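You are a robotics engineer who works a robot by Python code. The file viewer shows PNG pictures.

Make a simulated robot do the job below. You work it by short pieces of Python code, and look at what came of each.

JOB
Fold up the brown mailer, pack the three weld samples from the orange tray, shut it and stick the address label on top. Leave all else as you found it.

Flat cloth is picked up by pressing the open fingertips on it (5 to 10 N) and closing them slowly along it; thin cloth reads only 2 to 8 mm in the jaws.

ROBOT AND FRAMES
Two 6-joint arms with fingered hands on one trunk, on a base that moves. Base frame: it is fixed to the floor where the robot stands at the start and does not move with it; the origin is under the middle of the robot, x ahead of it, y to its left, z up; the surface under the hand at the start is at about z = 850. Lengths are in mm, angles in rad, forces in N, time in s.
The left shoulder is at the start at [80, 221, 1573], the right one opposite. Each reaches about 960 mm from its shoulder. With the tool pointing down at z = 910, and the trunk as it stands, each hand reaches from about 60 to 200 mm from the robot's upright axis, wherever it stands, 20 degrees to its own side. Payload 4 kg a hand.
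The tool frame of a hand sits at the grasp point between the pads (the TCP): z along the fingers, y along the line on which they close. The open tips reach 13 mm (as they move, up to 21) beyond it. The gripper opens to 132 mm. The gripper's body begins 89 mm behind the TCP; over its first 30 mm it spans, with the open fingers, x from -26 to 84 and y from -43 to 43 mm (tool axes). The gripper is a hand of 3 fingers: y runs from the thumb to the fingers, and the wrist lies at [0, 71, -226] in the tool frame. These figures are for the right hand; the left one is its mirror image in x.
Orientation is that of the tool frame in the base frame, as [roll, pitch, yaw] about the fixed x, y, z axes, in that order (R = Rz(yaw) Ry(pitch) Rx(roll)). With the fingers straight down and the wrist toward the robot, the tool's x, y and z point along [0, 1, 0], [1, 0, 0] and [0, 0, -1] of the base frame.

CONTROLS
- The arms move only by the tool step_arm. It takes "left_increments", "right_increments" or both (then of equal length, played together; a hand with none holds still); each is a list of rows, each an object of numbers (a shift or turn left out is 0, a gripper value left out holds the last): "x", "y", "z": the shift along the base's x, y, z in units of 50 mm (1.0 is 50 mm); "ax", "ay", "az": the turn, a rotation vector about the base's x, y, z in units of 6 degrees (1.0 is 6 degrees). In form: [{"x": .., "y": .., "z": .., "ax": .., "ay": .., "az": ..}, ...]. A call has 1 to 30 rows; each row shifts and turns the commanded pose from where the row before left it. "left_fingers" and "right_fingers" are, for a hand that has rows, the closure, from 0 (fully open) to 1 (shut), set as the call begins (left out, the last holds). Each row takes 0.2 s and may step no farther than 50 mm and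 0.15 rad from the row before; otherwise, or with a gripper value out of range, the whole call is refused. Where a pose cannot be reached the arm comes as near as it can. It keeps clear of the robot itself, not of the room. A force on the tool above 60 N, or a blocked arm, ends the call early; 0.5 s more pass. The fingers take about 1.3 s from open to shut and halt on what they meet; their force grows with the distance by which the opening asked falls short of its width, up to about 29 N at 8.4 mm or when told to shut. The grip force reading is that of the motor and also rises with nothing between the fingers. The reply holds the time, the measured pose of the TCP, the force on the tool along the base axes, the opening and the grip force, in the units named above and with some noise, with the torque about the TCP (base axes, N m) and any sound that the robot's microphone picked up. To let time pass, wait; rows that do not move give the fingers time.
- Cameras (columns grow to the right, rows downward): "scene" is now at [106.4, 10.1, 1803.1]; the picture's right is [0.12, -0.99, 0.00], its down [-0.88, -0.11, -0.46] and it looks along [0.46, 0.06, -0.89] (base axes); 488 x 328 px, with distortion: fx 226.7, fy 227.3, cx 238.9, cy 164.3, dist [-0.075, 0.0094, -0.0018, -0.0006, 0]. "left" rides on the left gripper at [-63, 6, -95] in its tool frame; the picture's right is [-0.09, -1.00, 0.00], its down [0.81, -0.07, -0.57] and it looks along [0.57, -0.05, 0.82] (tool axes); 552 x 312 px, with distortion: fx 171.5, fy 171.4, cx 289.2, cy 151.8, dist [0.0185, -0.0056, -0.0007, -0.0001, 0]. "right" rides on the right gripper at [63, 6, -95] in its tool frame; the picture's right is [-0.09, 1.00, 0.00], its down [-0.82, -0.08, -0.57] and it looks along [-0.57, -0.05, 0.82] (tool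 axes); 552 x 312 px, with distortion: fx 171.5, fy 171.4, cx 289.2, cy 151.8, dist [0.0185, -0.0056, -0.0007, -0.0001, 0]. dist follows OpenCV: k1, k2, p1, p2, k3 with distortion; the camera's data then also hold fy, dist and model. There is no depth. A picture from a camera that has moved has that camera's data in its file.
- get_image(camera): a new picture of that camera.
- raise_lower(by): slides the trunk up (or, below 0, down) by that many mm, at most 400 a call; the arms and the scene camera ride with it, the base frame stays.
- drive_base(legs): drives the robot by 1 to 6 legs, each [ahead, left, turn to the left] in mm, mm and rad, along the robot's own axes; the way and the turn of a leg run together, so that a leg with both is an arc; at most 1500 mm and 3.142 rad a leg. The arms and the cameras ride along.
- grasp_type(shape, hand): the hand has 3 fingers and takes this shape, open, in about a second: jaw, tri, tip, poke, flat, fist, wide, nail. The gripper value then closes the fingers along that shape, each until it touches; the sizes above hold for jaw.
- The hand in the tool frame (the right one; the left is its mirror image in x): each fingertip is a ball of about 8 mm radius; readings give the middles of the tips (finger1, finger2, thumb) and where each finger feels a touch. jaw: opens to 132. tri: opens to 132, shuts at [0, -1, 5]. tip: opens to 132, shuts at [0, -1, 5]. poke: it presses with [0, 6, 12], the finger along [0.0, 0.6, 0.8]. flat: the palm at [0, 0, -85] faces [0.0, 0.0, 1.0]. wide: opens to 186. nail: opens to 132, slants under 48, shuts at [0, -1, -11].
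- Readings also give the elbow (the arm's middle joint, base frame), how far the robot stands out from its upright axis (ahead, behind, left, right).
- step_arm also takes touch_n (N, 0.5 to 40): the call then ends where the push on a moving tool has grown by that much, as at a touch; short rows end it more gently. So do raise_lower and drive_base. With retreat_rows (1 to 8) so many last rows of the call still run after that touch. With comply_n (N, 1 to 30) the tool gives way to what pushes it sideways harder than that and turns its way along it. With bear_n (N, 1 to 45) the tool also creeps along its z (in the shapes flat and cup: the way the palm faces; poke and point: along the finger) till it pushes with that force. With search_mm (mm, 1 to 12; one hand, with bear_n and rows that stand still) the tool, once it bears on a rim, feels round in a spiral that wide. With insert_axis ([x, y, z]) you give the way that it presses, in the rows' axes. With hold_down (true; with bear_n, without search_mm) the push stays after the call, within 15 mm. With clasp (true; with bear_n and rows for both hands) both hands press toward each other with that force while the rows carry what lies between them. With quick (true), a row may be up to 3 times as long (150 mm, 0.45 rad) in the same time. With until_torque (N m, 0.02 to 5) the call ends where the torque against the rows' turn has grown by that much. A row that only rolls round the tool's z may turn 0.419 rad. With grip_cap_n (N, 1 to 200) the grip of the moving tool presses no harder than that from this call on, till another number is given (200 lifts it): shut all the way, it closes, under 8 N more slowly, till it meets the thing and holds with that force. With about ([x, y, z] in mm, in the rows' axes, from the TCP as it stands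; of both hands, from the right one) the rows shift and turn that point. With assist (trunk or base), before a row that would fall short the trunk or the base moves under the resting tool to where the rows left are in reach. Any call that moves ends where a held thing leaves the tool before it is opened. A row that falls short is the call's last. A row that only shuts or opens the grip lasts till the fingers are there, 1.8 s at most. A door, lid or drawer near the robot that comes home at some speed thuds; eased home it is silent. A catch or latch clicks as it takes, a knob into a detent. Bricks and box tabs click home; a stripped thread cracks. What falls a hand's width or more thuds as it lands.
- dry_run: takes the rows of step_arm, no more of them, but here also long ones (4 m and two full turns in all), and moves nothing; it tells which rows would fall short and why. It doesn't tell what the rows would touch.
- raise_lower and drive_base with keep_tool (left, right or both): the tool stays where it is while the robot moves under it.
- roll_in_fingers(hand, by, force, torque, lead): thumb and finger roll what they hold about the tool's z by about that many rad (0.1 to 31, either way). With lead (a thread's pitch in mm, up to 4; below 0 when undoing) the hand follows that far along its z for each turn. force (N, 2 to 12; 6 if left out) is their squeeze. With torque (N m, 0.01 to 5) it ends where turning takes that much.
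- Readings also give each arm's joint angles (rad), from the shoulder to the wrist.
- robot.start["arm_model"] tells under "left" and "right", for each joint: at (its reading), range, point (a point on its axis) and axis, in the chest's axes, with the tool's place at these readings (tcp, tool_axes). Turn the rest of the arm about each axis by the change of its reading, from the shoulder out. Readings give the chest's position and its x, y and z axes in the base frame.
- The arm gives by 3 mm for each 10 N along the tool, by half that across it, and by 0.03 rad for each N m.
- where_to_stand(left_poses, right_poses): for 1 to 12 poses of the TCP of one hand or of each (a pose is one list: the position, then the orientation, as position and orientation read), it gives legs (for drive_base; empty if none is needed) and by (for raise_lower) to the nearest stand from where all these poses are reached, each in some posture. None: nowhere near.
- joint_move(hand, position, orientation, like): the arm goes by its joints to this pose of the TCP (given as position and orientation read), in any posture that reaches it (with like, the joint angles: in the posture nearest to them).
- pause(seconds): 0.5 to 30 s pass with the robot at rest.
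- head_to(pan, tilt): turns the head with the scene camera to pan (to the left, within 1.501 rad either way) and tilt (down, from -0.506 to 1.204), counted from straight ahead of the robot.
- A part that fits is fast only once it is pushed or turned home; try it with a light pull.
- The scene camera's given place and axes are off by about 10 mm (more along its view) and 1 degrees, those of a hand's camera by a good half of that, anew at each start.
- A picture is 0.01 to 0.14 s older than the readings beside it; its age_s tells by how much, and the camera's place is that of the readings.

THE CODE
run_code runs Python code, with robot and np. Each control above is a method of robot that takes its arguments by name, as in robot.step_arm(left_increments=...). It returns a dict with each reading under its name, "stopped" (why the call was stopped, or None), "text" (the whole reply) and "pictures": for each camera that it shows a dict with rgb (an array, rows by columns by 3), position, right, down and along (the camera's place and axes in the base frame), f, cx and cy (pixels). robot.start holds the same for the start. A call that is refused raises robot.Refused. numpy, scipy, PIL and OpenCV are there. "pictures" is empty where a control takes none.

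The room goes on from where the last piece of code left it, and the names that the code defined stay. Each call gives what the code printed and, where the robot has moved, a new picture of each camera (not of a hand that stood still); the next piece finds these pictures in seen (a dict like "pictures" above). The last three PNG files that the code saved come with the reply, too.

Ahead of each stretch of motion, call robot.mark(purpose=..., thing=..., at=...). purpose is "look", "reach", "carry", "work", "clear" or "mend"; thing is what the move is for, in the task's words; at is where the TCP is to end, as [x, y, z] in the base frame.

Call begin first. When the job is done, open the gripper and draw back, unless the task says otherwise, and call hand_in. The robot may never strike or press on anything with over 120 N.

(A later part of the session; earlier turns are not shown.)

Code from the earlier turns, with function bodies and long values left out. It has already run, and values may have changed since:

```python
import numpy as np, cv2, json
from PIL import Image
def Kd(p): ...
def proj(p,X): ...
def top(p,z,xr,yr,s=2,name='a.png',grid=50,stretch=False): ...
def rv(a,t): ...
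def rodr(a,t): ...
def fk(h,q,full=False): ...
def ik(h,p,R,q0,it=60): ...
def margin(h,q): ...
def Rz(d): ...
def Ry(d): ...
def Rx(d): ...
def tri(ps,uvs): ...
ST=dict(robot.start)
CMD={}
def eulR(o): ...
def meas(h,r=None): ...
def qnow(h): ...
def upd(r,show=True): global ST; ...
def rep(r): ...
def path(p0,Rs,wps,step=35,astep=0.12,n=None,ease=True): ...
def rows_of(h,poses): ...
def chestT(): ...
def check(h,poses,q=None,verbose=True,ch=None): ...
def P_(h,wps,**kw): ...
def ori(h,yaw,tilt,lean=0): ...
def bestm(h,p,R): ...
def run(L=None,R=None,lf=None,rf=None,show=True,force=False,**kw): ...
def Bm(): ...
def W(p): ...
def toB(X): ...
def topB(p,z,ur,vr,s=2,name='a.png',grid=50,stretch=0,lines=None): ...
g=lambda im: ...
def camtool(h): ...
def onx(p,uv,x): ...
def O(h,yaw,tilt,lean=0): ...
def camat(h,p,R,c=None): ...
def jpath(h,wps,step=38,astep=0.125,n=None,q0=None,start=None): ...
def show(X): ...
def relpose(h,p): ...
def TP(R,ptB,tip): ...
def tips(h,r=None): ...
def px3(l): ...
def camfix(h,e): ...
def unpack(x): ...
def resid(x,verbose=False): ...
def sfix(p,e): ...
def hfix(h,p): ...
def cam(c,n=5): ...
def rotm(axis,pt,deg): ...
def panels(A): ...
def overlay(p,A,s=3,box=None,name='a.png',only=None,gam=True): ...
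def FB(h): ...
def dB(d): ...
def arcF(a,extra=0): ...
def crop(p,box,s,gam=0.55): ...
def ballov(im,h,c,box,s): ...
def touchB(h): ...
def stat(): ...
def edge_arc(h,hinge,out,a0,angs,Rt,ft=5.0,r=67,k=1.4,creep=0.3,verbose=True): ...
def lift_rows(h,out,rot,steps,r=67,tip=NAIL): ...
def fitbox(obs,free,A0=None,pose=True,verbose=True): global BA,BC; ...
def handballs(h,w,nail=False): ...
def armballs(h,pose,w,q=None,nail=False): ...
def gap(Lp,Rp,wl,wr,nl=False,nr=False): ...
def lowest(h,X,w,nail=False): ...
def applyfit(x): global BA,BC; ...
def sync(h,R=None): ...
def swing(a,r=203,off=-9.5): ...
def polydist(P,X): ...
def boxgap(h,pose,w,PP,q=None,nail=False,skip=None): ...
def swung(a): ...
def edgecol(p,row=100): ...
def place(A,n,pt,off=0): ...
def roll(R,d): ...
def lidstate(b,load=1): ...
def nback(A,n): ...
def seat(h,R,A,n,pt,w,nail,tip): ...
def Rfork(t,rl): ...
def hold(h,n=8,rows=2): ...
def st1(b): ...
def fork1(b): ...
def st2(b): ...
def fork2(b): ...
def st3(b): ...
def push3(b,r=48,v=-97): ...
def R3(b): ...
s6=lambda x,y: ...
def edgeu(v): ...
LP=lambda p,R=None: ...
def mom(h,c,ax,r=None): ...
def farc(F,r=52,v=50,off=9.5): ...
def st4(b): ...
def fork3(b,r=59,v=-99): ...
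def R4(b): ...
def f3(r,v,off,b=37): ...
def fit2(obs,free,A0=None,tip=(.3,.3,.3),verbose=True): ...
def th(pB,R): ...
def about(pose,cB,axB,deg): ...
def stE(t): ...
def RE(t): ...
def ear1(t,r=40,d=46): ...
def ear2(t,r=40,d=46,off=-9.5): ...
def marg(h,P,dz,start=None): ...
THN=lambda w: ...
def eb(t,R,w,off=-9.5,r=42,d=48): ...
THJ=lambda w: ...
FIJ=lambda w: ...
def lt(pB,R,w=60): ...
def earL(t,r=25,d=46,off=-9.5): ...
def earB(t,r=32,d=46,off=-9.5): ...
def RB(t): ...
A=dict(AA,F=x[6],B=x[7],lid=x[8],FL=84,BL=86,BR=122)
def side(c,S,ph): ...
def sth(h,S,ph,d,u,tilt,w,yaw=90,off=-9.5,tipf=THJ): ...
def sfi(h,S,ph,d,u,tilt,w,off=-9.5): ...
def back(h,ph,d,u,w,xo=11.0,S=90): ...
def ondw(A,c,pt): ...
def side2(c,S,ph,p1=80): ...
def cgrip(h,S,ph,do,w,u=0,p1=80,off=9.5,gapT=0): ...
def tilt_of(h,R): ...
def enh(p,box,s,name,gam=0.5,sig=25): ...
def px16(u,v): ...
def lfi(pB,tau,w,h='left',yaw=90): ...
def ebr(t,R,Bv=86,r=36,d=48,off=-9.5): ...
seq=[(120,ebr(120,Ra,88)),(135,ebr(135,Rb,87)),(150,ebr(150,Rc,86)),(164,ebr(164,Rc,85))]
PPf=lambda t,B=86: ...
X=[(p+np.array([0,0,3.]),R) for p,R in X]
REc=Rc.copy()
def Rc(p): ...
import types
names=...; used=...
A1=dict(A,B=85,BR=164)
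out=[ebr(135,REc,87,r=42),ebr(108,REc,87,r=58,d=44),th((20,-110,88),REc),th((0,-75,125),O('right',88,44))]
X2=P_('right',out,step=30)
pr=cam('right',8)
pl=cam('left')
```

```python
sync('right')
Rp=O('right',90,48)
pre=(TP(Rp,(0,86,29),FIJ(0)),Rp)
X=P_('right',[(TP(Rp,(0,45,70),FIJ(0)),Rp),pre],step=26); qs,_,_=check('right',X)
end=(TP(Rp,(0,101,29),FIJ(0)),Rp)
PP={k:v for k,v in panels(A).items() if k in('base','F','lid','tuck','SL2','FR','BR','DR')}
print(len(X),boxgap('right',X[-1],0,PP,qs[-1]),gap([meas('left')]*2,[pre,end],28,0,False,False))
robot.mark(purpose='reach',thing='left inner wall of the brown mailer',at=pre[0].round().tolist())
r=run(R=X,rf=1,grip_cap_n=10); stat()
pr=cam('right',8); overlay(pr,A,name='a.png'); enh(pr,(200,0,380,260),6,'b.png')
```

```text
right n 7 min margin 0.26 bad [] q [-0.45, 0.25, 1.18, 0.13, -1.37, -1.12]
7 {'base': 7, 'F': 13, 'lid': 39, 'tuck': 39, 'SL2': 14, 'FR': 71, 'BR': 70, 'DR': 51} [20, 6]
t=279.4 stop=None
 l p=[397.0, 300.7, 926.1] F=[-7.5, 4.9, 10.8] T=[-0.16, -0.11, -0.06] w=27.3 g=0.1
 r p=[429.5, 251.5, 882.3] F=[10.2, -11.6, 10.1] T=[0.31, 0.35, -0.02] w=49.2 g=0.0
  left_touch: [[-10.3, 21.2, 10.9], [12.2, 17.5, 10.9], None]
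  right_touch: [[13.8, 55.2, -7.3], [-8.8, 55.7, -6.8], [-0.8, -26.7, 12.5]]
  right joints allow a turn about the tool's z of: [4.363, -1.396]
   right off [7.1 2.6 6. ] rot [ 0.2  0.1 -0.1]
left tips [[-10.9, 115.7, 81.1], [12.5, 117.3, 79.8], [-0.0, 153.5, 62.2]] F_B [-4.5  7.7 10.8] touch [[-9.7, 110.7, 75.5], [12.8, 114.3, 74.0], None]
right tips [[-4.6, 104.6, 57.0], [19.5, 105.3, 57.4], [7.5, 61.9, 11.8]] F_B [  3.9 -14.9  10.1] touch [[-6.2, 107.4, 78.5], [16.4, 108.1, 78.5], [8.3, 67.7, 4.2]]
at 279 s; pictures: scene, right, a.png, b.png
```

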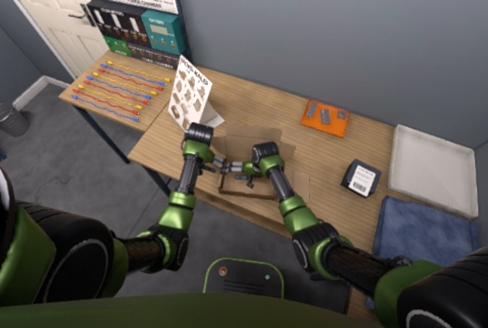

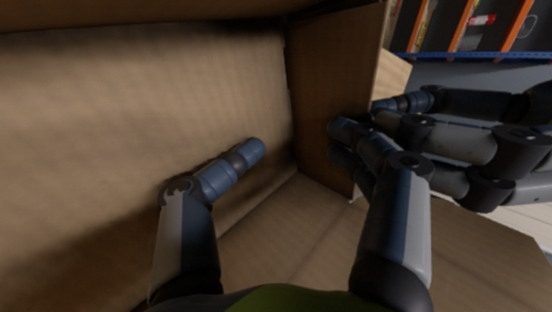

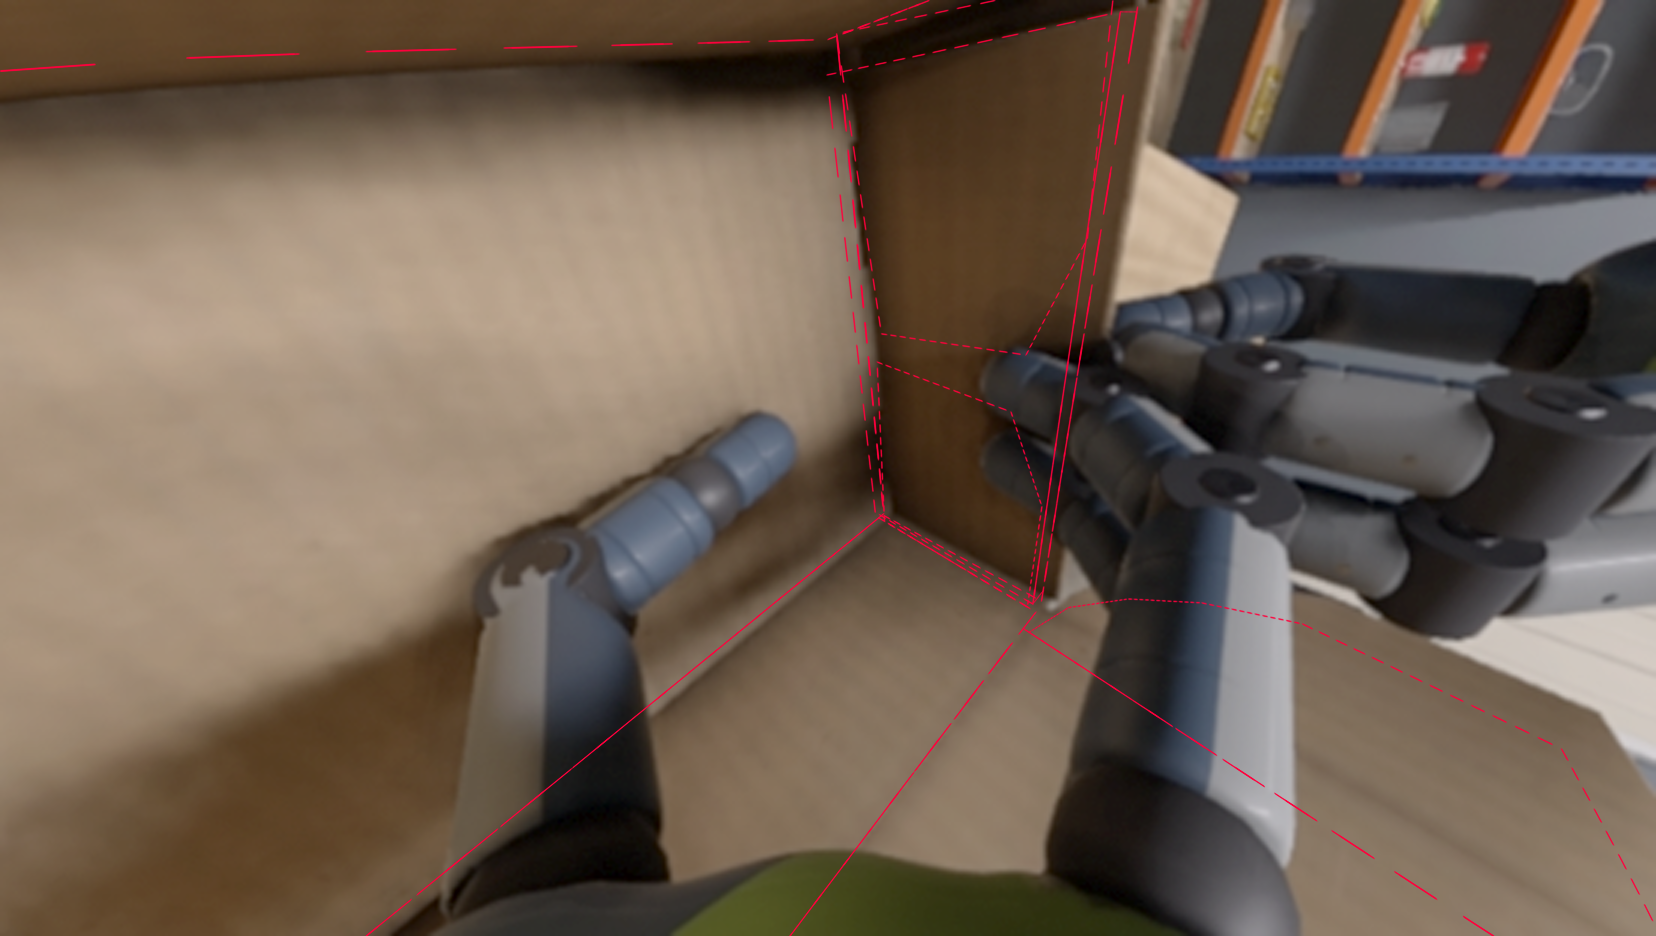

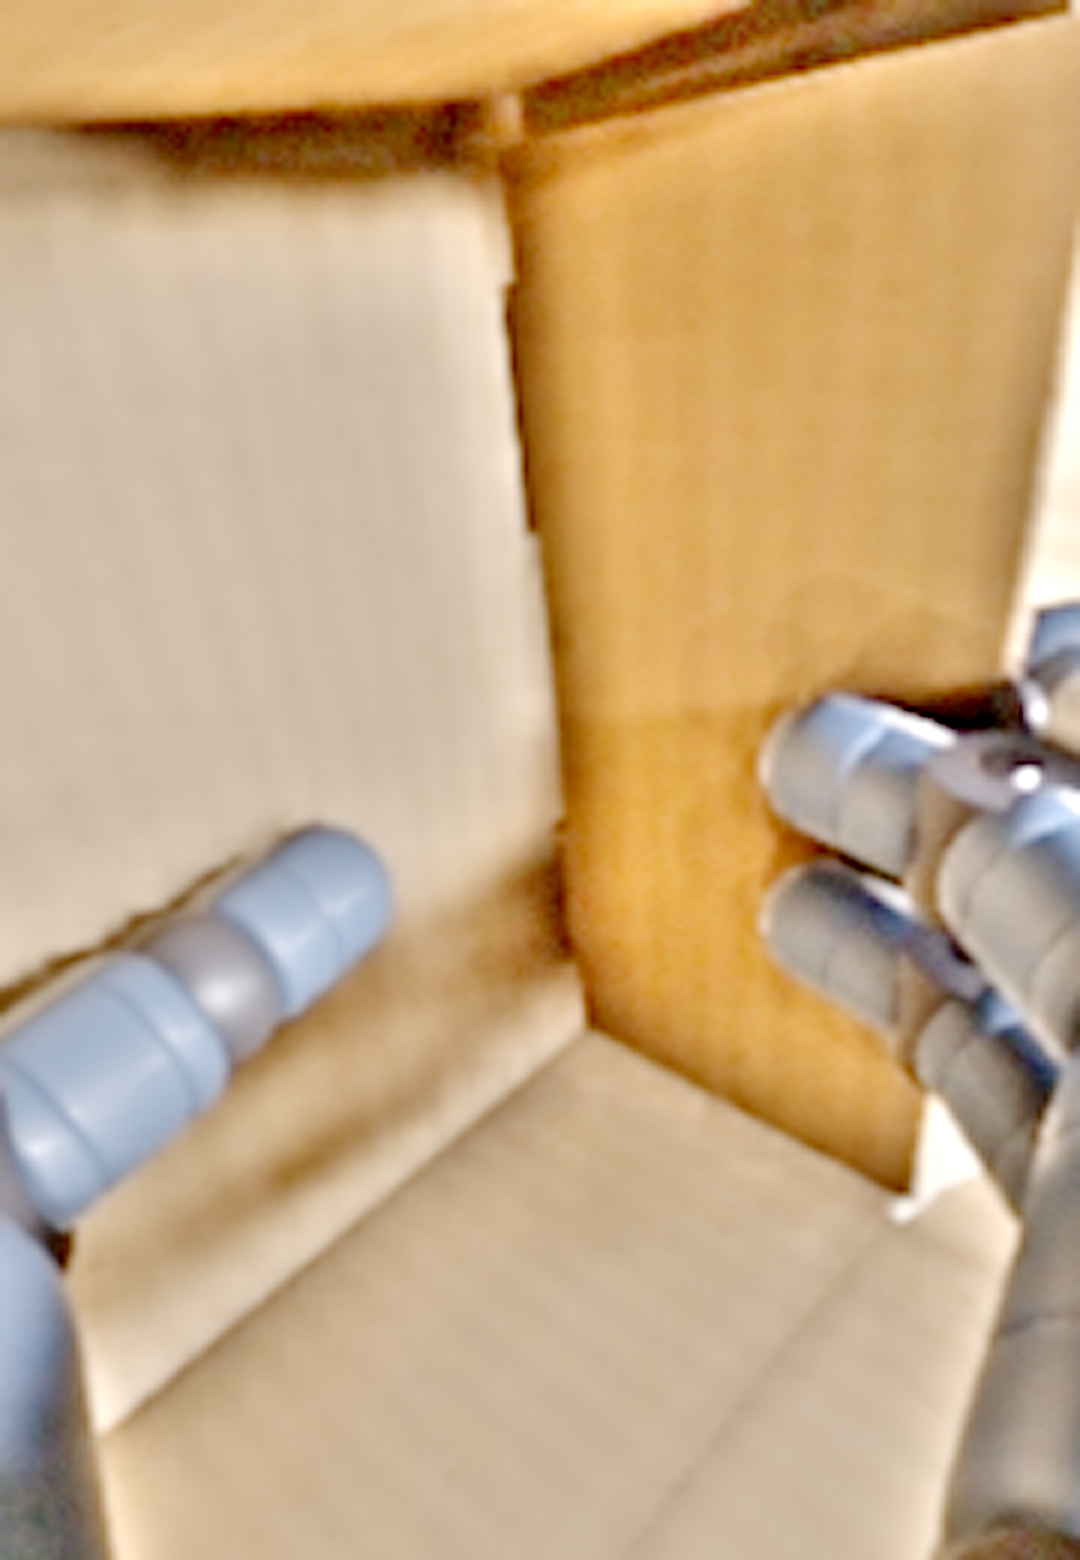

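```python
p0,R0_=CMD['right']
tg=(p0+dB([0,-16,13]),R0_)
robot.mark(purpose='mend',thing='left inner wall of the brown mailer',at=tg[0].round().tolist())
r=run(R=P_('right',[tg],n=1)+[tg]*3,rf=1,grip_cap_n=26); stat()
pr=cam('right',8); pl=cam('left'); overlay(pr,A,name='a.png'); overlay(pl,A,name='b.png');
```

```text
t=280.9 stop=None
 l p=[399.2, 298.0, 925.5] F=[0.1, -1.7, 6.8] T=[-0.13, -0.08, 0.02] w=29.9 g=0.1
 r p=[431.6, 239.4, 890.9] F=[-0.4, -0.6, -0.1] T=[0.0, 0.01, -0.01] w=0.7 g=0.0
  left_mean force: [-0.18, 0.79, 6.91]
  left_touch: [[-11.0, 23.9, 12.1], [10.7, 23.5, 13.1], None]
  right_mean force: [0.01, -0.64, -0.11]
  right joints allow a turn about the tool's z of: [4.363, -1.571]
   right off [2.  4.8 1.6] rot [0.2 0.1 0.4]
left tips [[-10.0, 105.6, 80.9], [13.7, 106.5, 80.4], [0.8, 150.1, 61.6]] F_B [-0.7 -1.6  6.8] touch [[-9.6, 104.4, 75.0], [12.1, 104.5, 74.0], None]
right tips [[-8.4, 76.9, 46.1], [15.6, 78.6, 49.4], [3.9, 63.1, 34.6]] F_B [-0.6 -0.4 -0.1] touch None
at 281 s; pictures: scene, right, a.png, b.png
```

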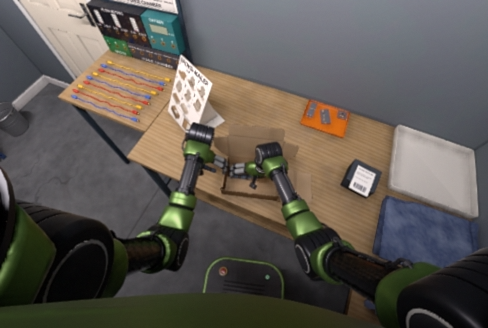

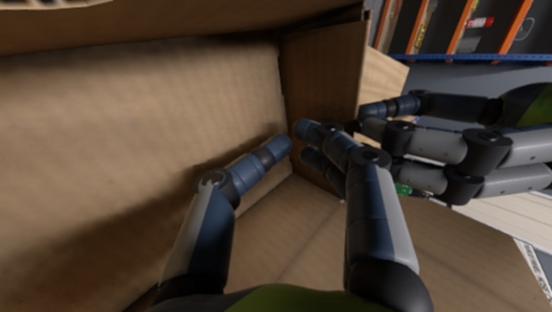

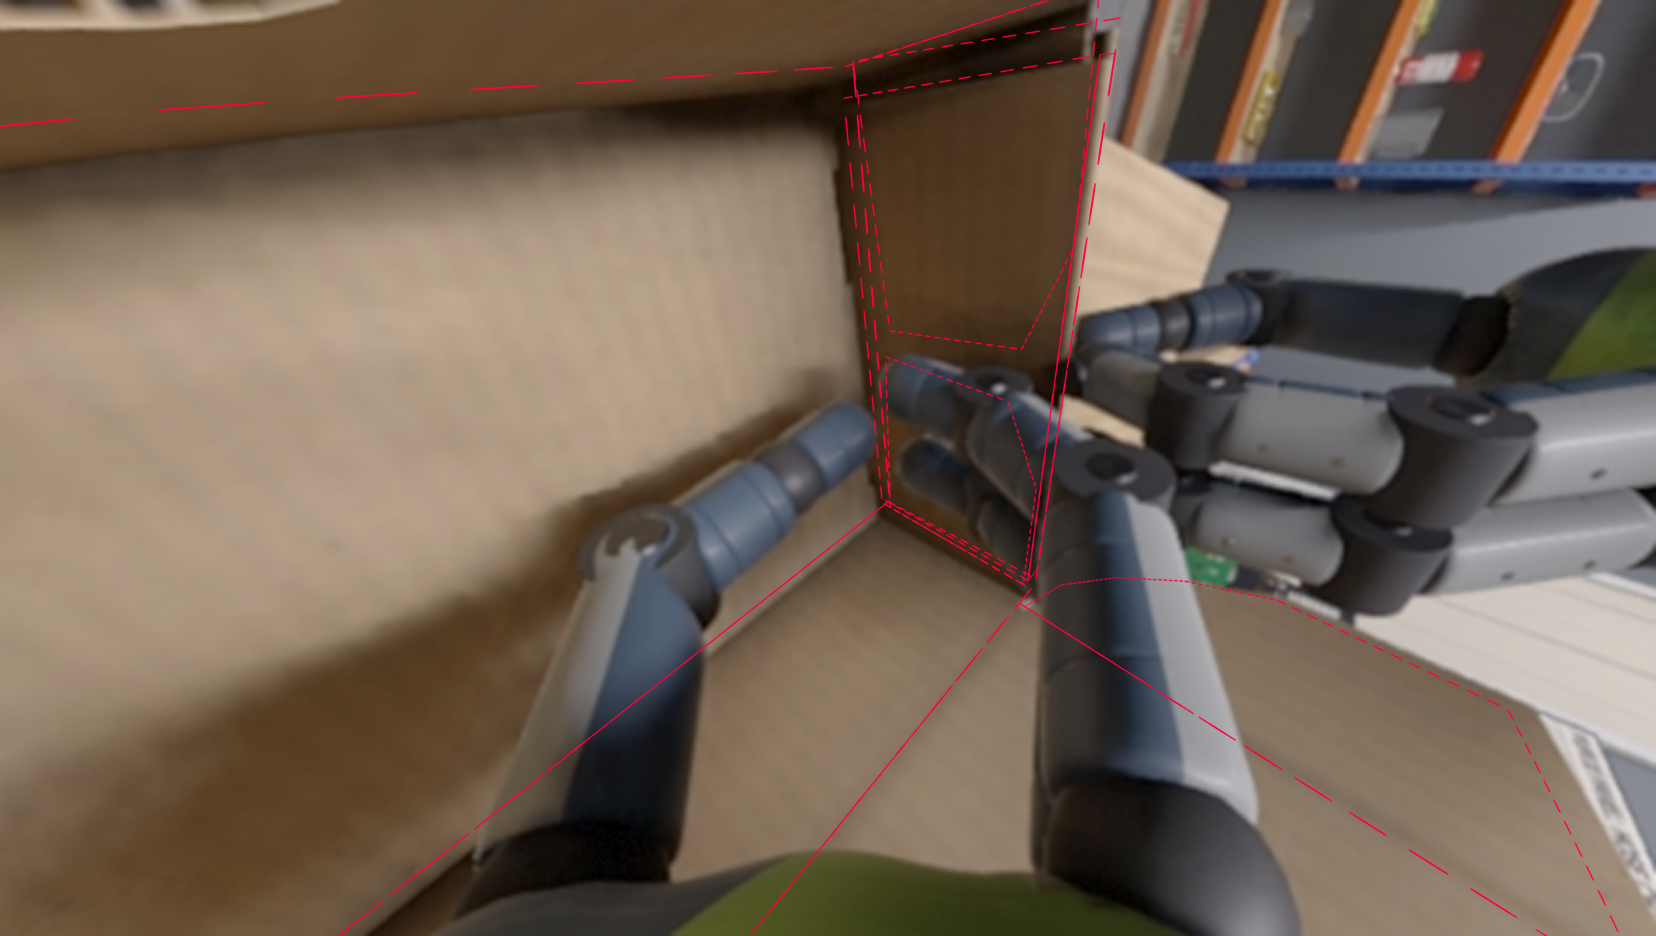

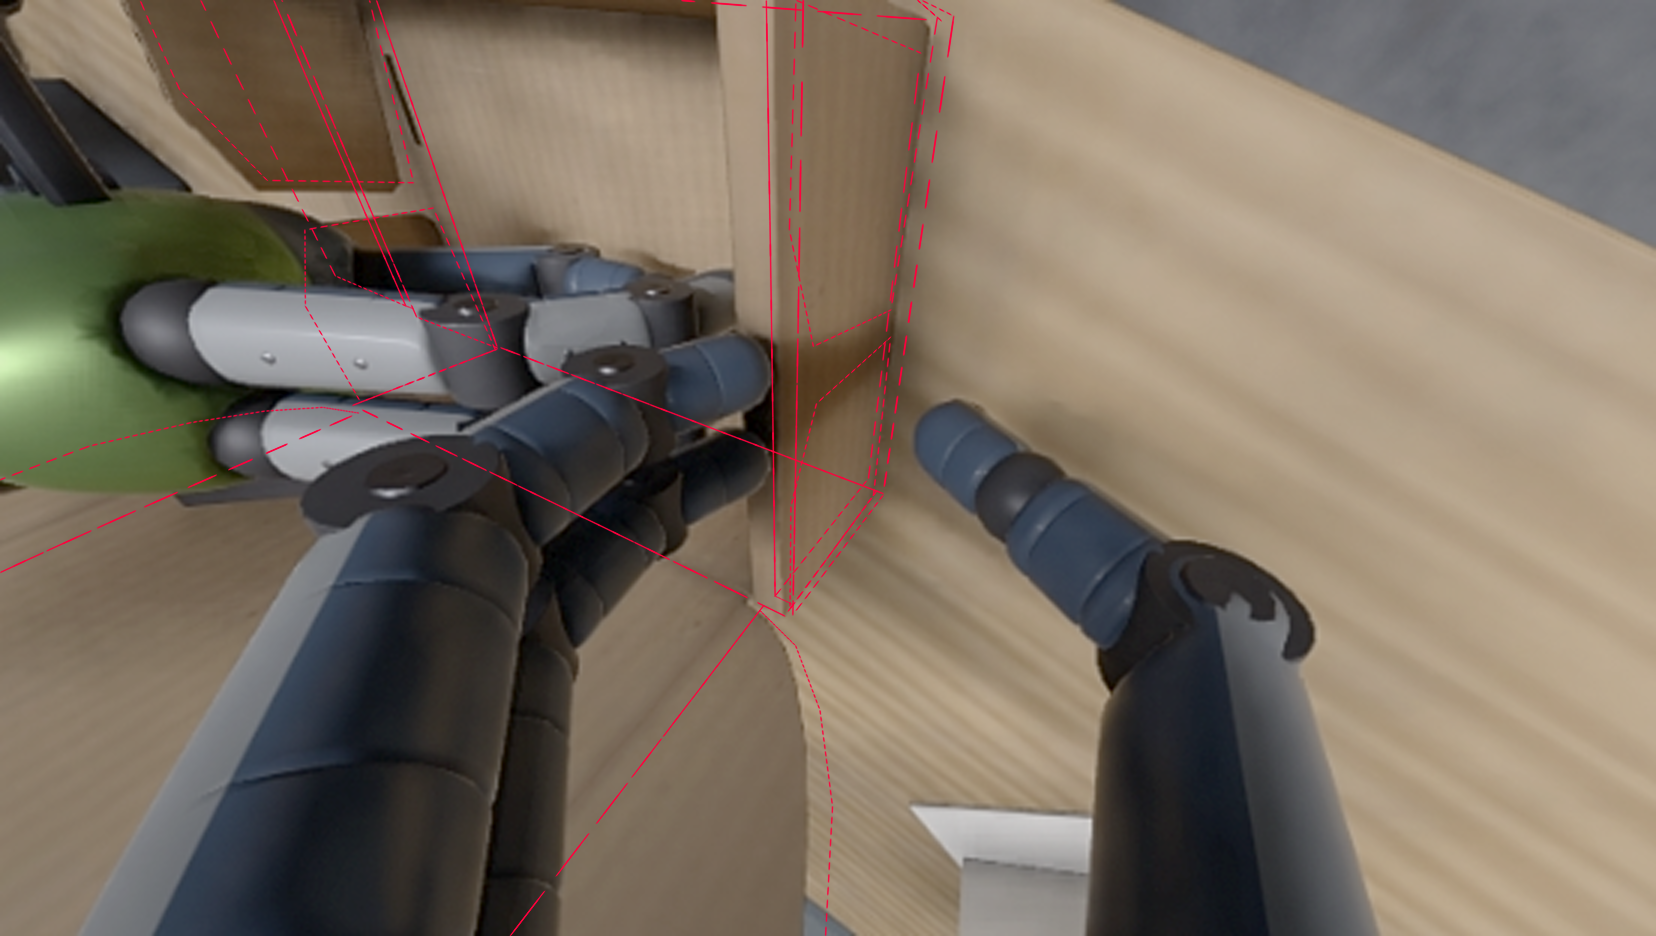

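```python
enh(pr,(255,0,385,215),7,'a.png'); enh(pl,(220,0,330,215),7,'b.png')
obs=[(pl,'SL',(-75,116,-1),(929,27)),(pl,'SL',((-75,116,-1),(75,116,-1)),(893,335)),(pl,'SL',(75,116,-1),(876,490)),(pl,'SL',((-70,183.5,-1),(70,183.5,-1)),(775,20)),(pl,'SL',((-70,183.5,-1),(70,183.5,-1)),(781,310)),
 (pl,'SL2',((-70,189,-1),(70,189,-1)),(718,20)),(pl,'SL2',((-70,189,-1),(70,189,-1)),(735,300)),
 (pl,'base',(-55,-109,1.5),(387,55)),(pl,'base',(-24.6,-109,1.5),(418,144)),(pl,'FR',(-77,-182),(396,190)),(pl,'FR',(-124,-182),(255,188)),(pl,'FR',(-137,-156),(166,98)),
 (pr,'base',((-72.5,-100,1.5),(-72.5,100,1.5)),(10,170)),(pr,'base',((-72.5,-100,1.5),(-72.5,100,1.5)),(500,118)),(pr,'base',((72.5,-100,1.5),(72.5,100,1.5)),(715,650)),(pr,'base',((72.5,-100,1.5),(72.5,100,1.5)),(860,528)),
 (pr,'SL2',(-24.6,259,-1.5),(847,283)),(pr,'SL2',(-54,259,-1.5),(834,172)),(pr,'SL2',(-71,190,-1.5),(1097,57)),(pr,'SL2',((-70,189,-1.5),(70,189,-1.5)),(1066,300))]
x=fit2(obs,['SL','SL1','SL2','F','FR'],dict(A,SL1=70,SL2=108),tip=(1.5,1.5,1.5))
```

```text
shift [ 3.3 -6.   0.7] pitch,roll,lift [ 0.3 -0.6 -0. ] {'SL': 90.5, 'SL1': 54.0, 'SL2': 126.6, 'F': 83.9, 'FR': 83.1} res [ 0.4 -0.7 -0.2 -1.   1.7  0.2 -0.5 -0.   0.2 -0.1 -0.5  0.2 -0.3  0.9
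  0.1 -1.2 -0.3  0.4  0.4 -0.9 -0.3  0.7  0.3 -0.1 -0.8 -0.3 -0.6 -0.3
  0.6  1. ]
at 281 s; pictures: a.png, b.png
```

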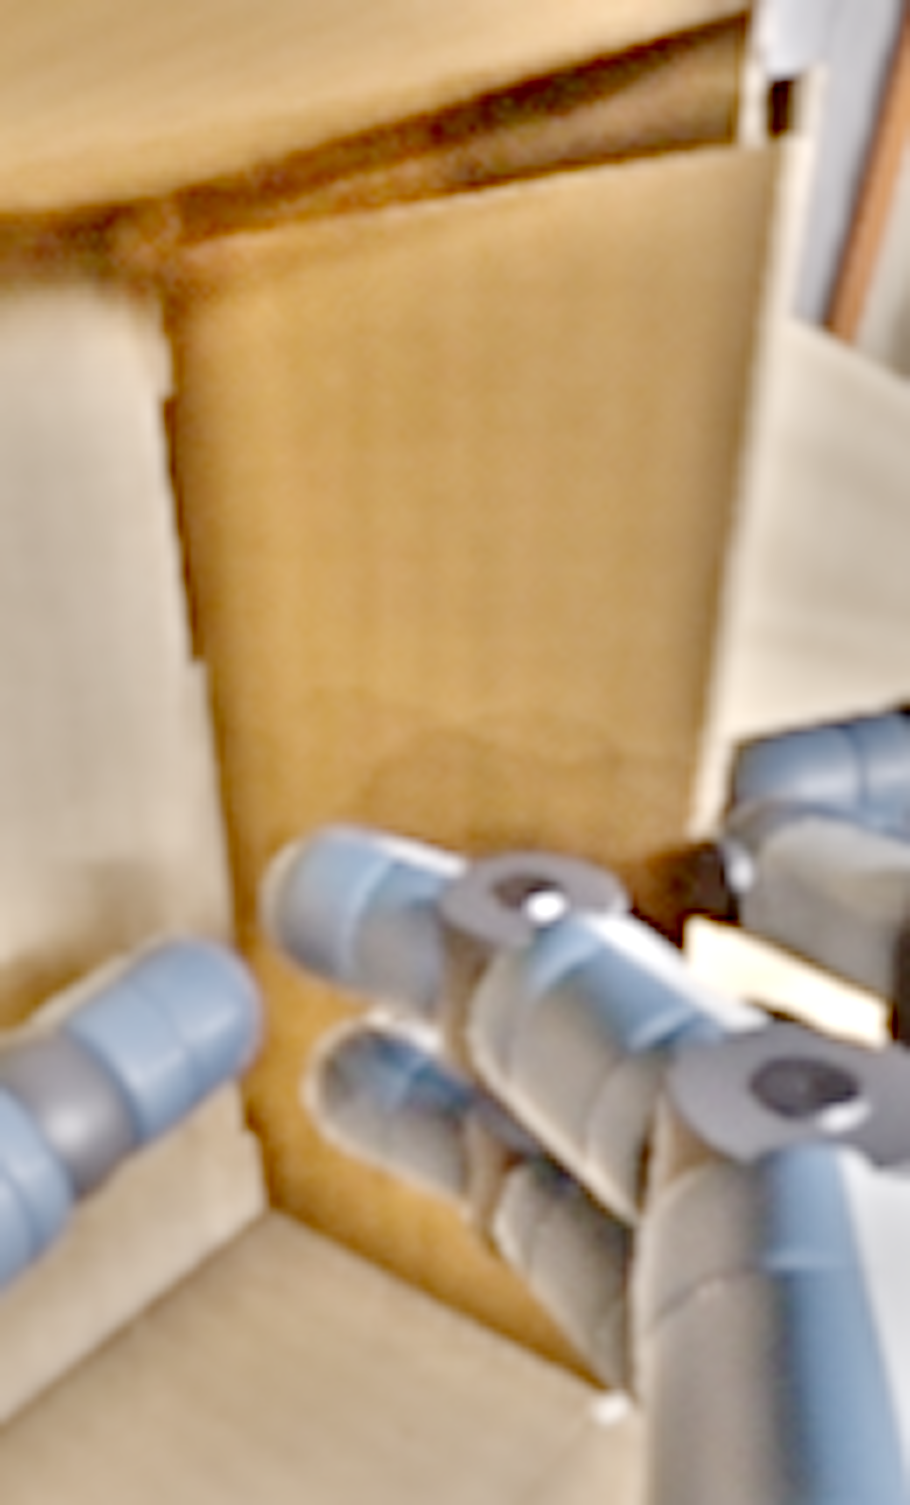

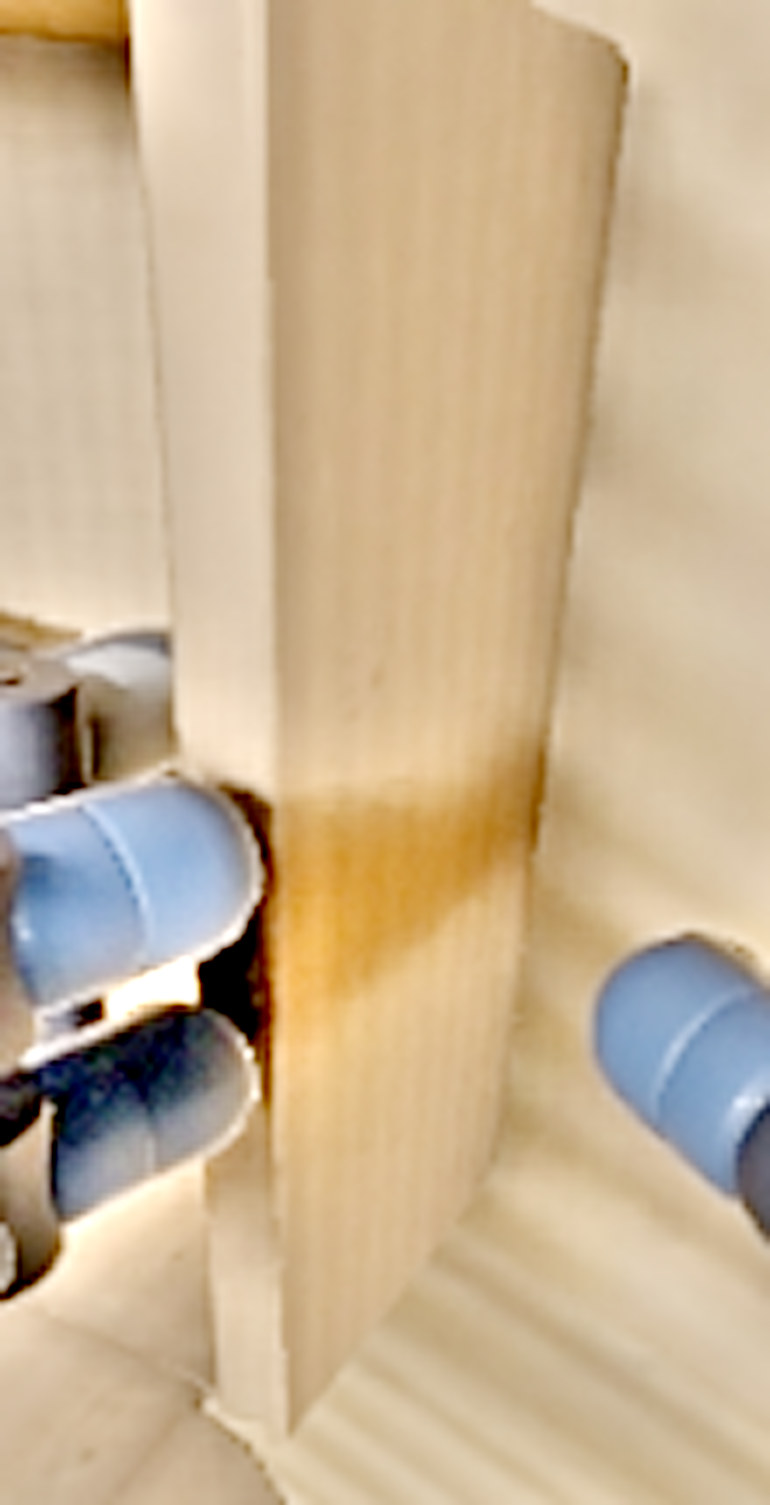

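```python
applyfit(x); A.update(F=x[9],FR=x[10]); sync('right'); print(tips('left'),tips('right'))
Rp=O('right',90,48)
pre=(TP(Rp,(0,92,28),FIJ(0)),Rp); end=(TP(Rp,(0,106,28),FIJ(0)),Rp)
print(gap([meas('left')]*2,[pre,(TP(Rp,(0,101,28),FIJ(0)),Rp)],28,0,False,False))
robot.mark(purpose='work',thing='left inner wall of the brown mailer',at=TP(Rp,(0,101,28),FIJ(0)).round().tolist())
X=P_('right',[pre],n=2)+path(*pre,[end],n=4)
r=run(R=X,touch_n=7); stat(); print([l for l in r['text'].split('\n') if 'click' in l or 'sound' in l])
pr=cam('right',8); enh(pr,(225,0,385,215),7,'a.png')
```

```text
[[-12.  111.8  80.9]
 [ 11.7 112.4  80.4]
 [ -0.7 156.1  61.6]] [[-10.7  83.   46.1]
 [ 13.3  84.5  49.4]
 [  1.4  69.1  34.6]]
[20, 11]
t=283.2 stop=None
 l p=[400.4, 298.7, 927.0] F=[-0.9, -0.4, 11.1] T=[-0.24, -0.07, -0.01] w=27.3 g=0.1
 r p=[418.0, 260.3, 874.7] F=[0.9, -3.2, -0.2] T=[0.04, 0.04, -0.01] w=0.0 g=26.0
  left_touch: [[-11.2, 18.8, 12.9], [12.8, 19.3, 12.7], None]
  right_touch: [None, [-12.1, 26.1, -3.0], None]
  right joints allow a turn about the tool's z of: [4.363, -1.396]
   right off [-0.1 -2.  -0.6] rot [0.1 0.1 0.1]
left tips [[-11.2, 117.1, 81.5], [12.3, 117.6, 81.0], [0.7, 156.2, 63.1]] F_B [-1.   0.1 11.1] touch [[-10.3, 114.9, 73.6], [13.7, 114.5, 74.0], None]
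right tips [[-13.7, 99.5, 22.9], [11.5, 99.7, 24.7], [-0.6, 96.3, 25.1]] F_B [-0.7 -3.3 -0.2] touch [None, [11.1, 110.4, 46.2], None]
[]
at 283 s; pictures: scene, right, a.png
```

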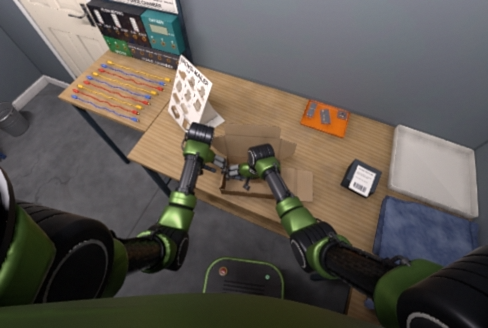

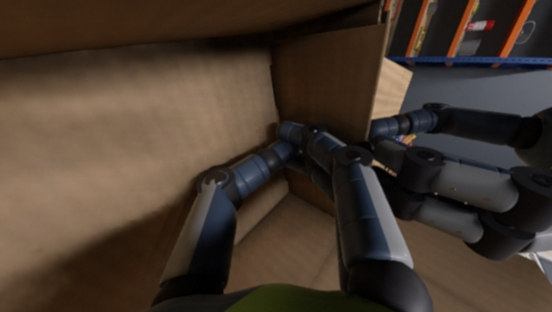

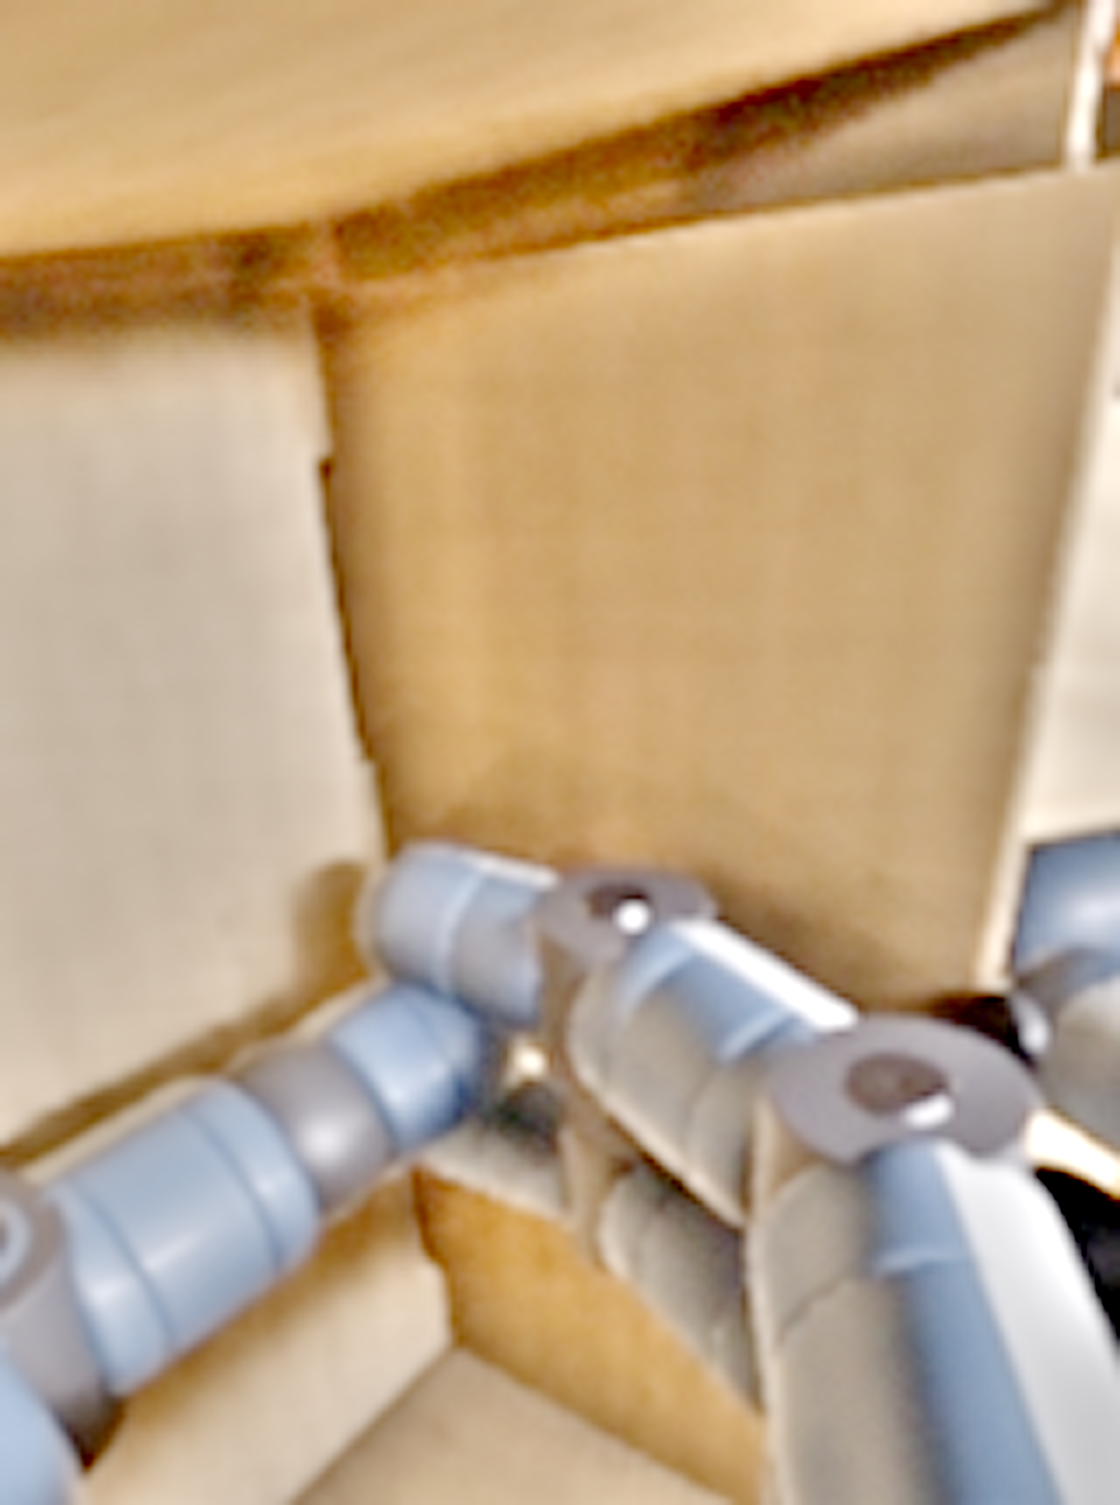

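```python
pr=cam('right',16)
print(toB(pr['position']))
for u in (-54,-25,55):
    a=proj(pr,W((u,108,3)))[0]; print(u,a,'tab 3mm',proj(pr,W((u,108,6)))[0]-a,'slot 1.4',proj(pr,W((u,106.6,3)))[0]-a)
im=pr['rgbf'][30:125,255:300]; im=cv2.resize(im,None,fx=16,fy=16,interpolation=cv2.INTER_CUBIC).clip(0,255); Image.fromarray((255*(im/255)**0.6).astype(np.uint8)).save('a.png')
np.set_printoptions(linewidth=200)
G=pr['rgbf'].mean(2)
for y in (50,56,60,63,68,72,80,90,100,105,111,116): print(y,G[y,266:286].round(0).astype(int))
for y in (170,174,177,181,185,188): print(y,G[y,280:294].round(0).astype(int))
```

```text
[-74.1  26.1 103.1]
-54 [265.6  68.4] tab 3mm [2.9 0.3] slot 1.4 [-1.6  0.4]
-25 [271.8 109.4] tab 3mm [2.6 0.8] slot 1.4 [-1.3  0.6]
55 [282.9 182.3] tab 3mm [2.1 1.3] slot 1.4 [-0.9  0.8]
50 [16 15 14 13  9  6  6  7  8  8 10 11 12 14 14 15 16 17 18 18]
56 [39 35 32 28 23 13  9 10 10 11 13 14 16 17 18 20 20 21 21 22]
60 [52 47 42 38 32 20 12 11 12 13 15 16 18 19 21 22 23 23 23 24]
63 [61 59 55 48 37 28 17 13 14 14 16 18 19 20 22 23 24 24 24 25]
68 [69 69 67 51 25 10 13 14 15 16 17 19 20 21 23 24 24 24 24 25]
72 [73 71 72 66 41 17 13 14 15 16 17 18 19 21 23 24 25 25 25 25]
80 [79 75 71 71 67 41 14 11 14 16 18 19 20 21 23 25 26 26 26 26]
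90 [87 84 81 79 77 76 66 33 11 16 17 18 19 20 21 23 25 26 27 28]
100 [90 87 83 81 80 78 78 74 45 16 12 15 16 17 19 20 22 23 24 25]
105 [89 86 84 80 78 76 75 75 67 40 16 13 14 14 15 17 19 20 22 23]
111 [84 81 79 77 75 74 74 73 71 64 52 39 20 11 12 14 16 18 20 21]
116 [79 78 76 74 72 71 70 70 69 65 57 47 37 19 11 12 13 14 16 18]
170 [12 11 11 10  6  7  8  9 10 11 12 13 15 15]
174 [11 11 10 10  8  5  8 10 11 14 15 15 15 15]
177 [16 16 16 17 16  9  7  9 10 12 13 14 15 16]
181 [33 34 34 33 36 39 35 24 13 12 13 14 15 17]
185 [53 51 50 49 48 47 46 39 25 14 13 13 15 17]
188 [61 60 58 55 53 52 51 47 30 14 12 13 15 17]
at 283 s; pictures: a.png
```

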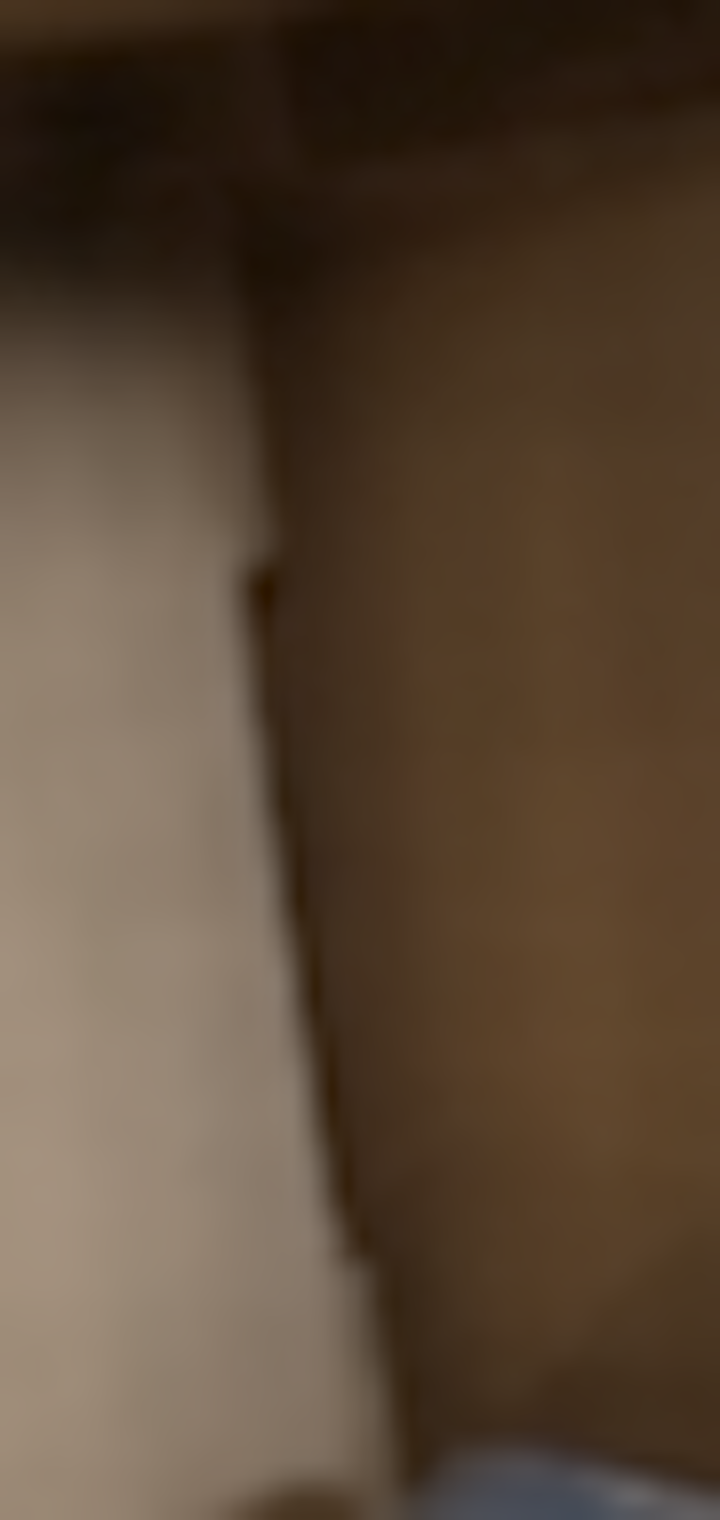

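```python
def rpin(u,z,tau,w=9,v=112.3): R=O('right',90,tau); return (TP(R,(u,v,z),(0,-0.5,4.5)),R)
PP={k:v for k,v in panels(A).items() if k in('F','lid','tuck','DL','B')}
for uL,tL in ((15,35),(22,35),(22,42),(28,38)):
    Lp=lfi((uL,111.5,80),tL,28); qL,bL,mL=check('left',[Lp],verbose=False)
    for uR,tR in ((-42,8),(-42,16),(-48,12)):
        Rq=rpin(uR,28,tR); Rh=rpin(uR,85,tR); qR,bR,mR=check('right',[Rq,Rh],verbose=False)
        print(uL,tL,uR,tR,'gap',gap([Lp]*3,[Rq,Rq,Rh],28,9,False,False)[:1],gap([Lp]*2,[Rq,Rh],28,36,False,False),bL,bR,round(mL,2),round(mR,2),min(boxgap('left',Lp,28,PP,qL[0]).values()),boxgap('right',Rq,36,PP,qR[0]))
```

```text
15 35 -42 8 gap [-29] [-29, -41] [] [] 0.35 0.02 42 {'F': 25, 'B': 100, 'lid': 93, 'tuck': 86, 'DL': 93}
15 35 -42 16 gap [-5] [-5, -10] [] [] 0.35 0.08 42 {'F': 25, 'B': 99, 'lid': 90, 'tuck': 81, 'DL': 92}
15 35 -48 12 gap [-16] [-16, -24] [] [] 0.35 0.04 42 {'F': 19, 'B': 105, 'lid': 96, 'tuck': 88, 'DL': 98}
22 35 -42 8 gap [-26] [-26, -38] [] [] 0.35 0.02 35 {'F': 25, 'B': 100, 'lid': 93, 'tuck': 86, 'DL': 93}
22 35 -42 16 gap [-3] [-3, -8] [] [] 0.35 0.08 35 {'F': 25, 'B': 99, 'lid': 90, 'tuck': 81, 'DL': 92}
22 35 -48 12 gap [-14] [-14, -21] [] [] 0.35 0.04 35 {'F': 19, 'B': 105, 'lid': 96, 'tuck': 88, 'DL': 98}
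22 42 -42 8 gap [-14] [-14, -15] [] [] 0.39 0.02 35 {'F': 25, 'B': 100, 'lid': 93, 'tuck': 86, 'DL': 93}
22 42 -42 16 gap [13] [13, 14] [] [] 0.39 0.08 35 {'F': 25, 'B': 99, 'lid': 90, 'tuck': 81, 'DL': 92}
22 42 -48 12 gap [0] [0, 1] [] [] 0.39 0.04 35 {'F': 19, 'B': 105, 'lid': 96, 'tuck': 88, 'DL': 98}
28 38 -42 8 gap [-19] [-19, -26] [] [] 0.37 0.02 29 {'F': 25, 'B': 100, 'lid': 93, 'tuck': 86, 'DL': 93}
28 38 -42 16 gap [5] [5, 3] [] [] 0.37 0.08 29 {'F': 25, 'B': 99, 'lid': 90, 'tuck': 81, 'DL': 92}
28 38 -48 12 gap [-5] [-5, -9] [] [] 0.37 0.04 29 {'F': 19, 'B': 105, 'lid': 96, 'tuck': 88, 'DL': 98}
at 283 s; pictures: none, as the robot has not moved
```

```python
sync('left'); sync('right')
tL=43
XL=P_('left',[lfi((3,114,87),29,28),lfi((22,111.5,86),tL,28),lfi((22,111.5,80.5),tL,28)],n=6)
XR=P_('right',[rpin(-8,42,46,v=82),rpin(-42,104,30,v=76)],n=6)
XR2=path(*XR[-1],[rpin(-44,108,25,v=106),rpin(-44,85,24),rpin(-44,33,24)],step=22)
PP={k:v for k,v in panels(A).items() if k in('F','lid','tuck','DL','SL','SL1','SL2')}
print(gap(XL,XR,28,0),gap([XL[-1]],XR2,28,40))
qs,_,_=check('right',XR+XR2); check('left',XL)
for i,(p,q) in enumerate(zip(XR+XR2,qs)): print(boxgap('right',p,0 if i<len(XR) else 40,PP,q))
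```

```text
[16, 15, 12, 15, 24, 35] [20, 18, 16, 16, 18]
right n 11 min margin 0.11 bad [] q [-0.71, 0.34, 1.18, -0.21, -1.7, -0.86]
left n 6 min margin 0.29 bad [] q [0.08, 0.18, 1.43, 0.05, -1.62, -1.65]
{'F': 24, 'lid': 48, 'tuck': 46, 'DL': 63, 'SL': 13, 'SL1': 13, 'SL2': 6}
{'F': 40, 'lid': 61, 'tuck': 53, 'DL': 70, 'SL': 19, 'SL1': 15, 'SL2': 12}
{'F': 41, 'lid': 71, 'tuck': 62, 'DL': 78, 'SL': 20, 'SL1': 13, 'SL2': 13}
{'F': 35, 'lid': 81, 'tuck': 72, 'DL': 86, 'SL': 23, 'SL1': 17, 'SL2': 17}
{'F': 35, 'lid': 93, 'tuck': 85, 'DL': 95, 'SL': 31, 'SL1': 26, 'SL2': 26}
{'F': 40, 'lid': 102, 'tuck': 98, 'DL': 103, 'SL': 41, 'SL1': 37, 'SL2': 37}
{'F': 37, 'lid': 104, 'tuck': 100, 'DL': 104, 'SL': 42, 'SL1': 37, 'SL2': 37}
{'F': 32, 'lid': 104, 'tuck': 99, 'DL': 104, 'SL': 27, 'SL1': 22, 'SL2': 22}
{'F': 27, 'lid': 100, 'tuck': 91, 'DL': 102, 'SL': 20, 'SL1': 14, 'SL2': 14}
{'F': 25, 'lid': 96, 'tuck': 86, 'DL': 100, 'SL': 13, 'SL1': 13, 'SL2': 14}
{'F': 22, 'lid': 93, 'tuck': 83, 'DL': 98, 'SL': 9, 'SL1': 9, 'SL2': 14}
at 283 s; pictures: none, as the robot has not moved
```

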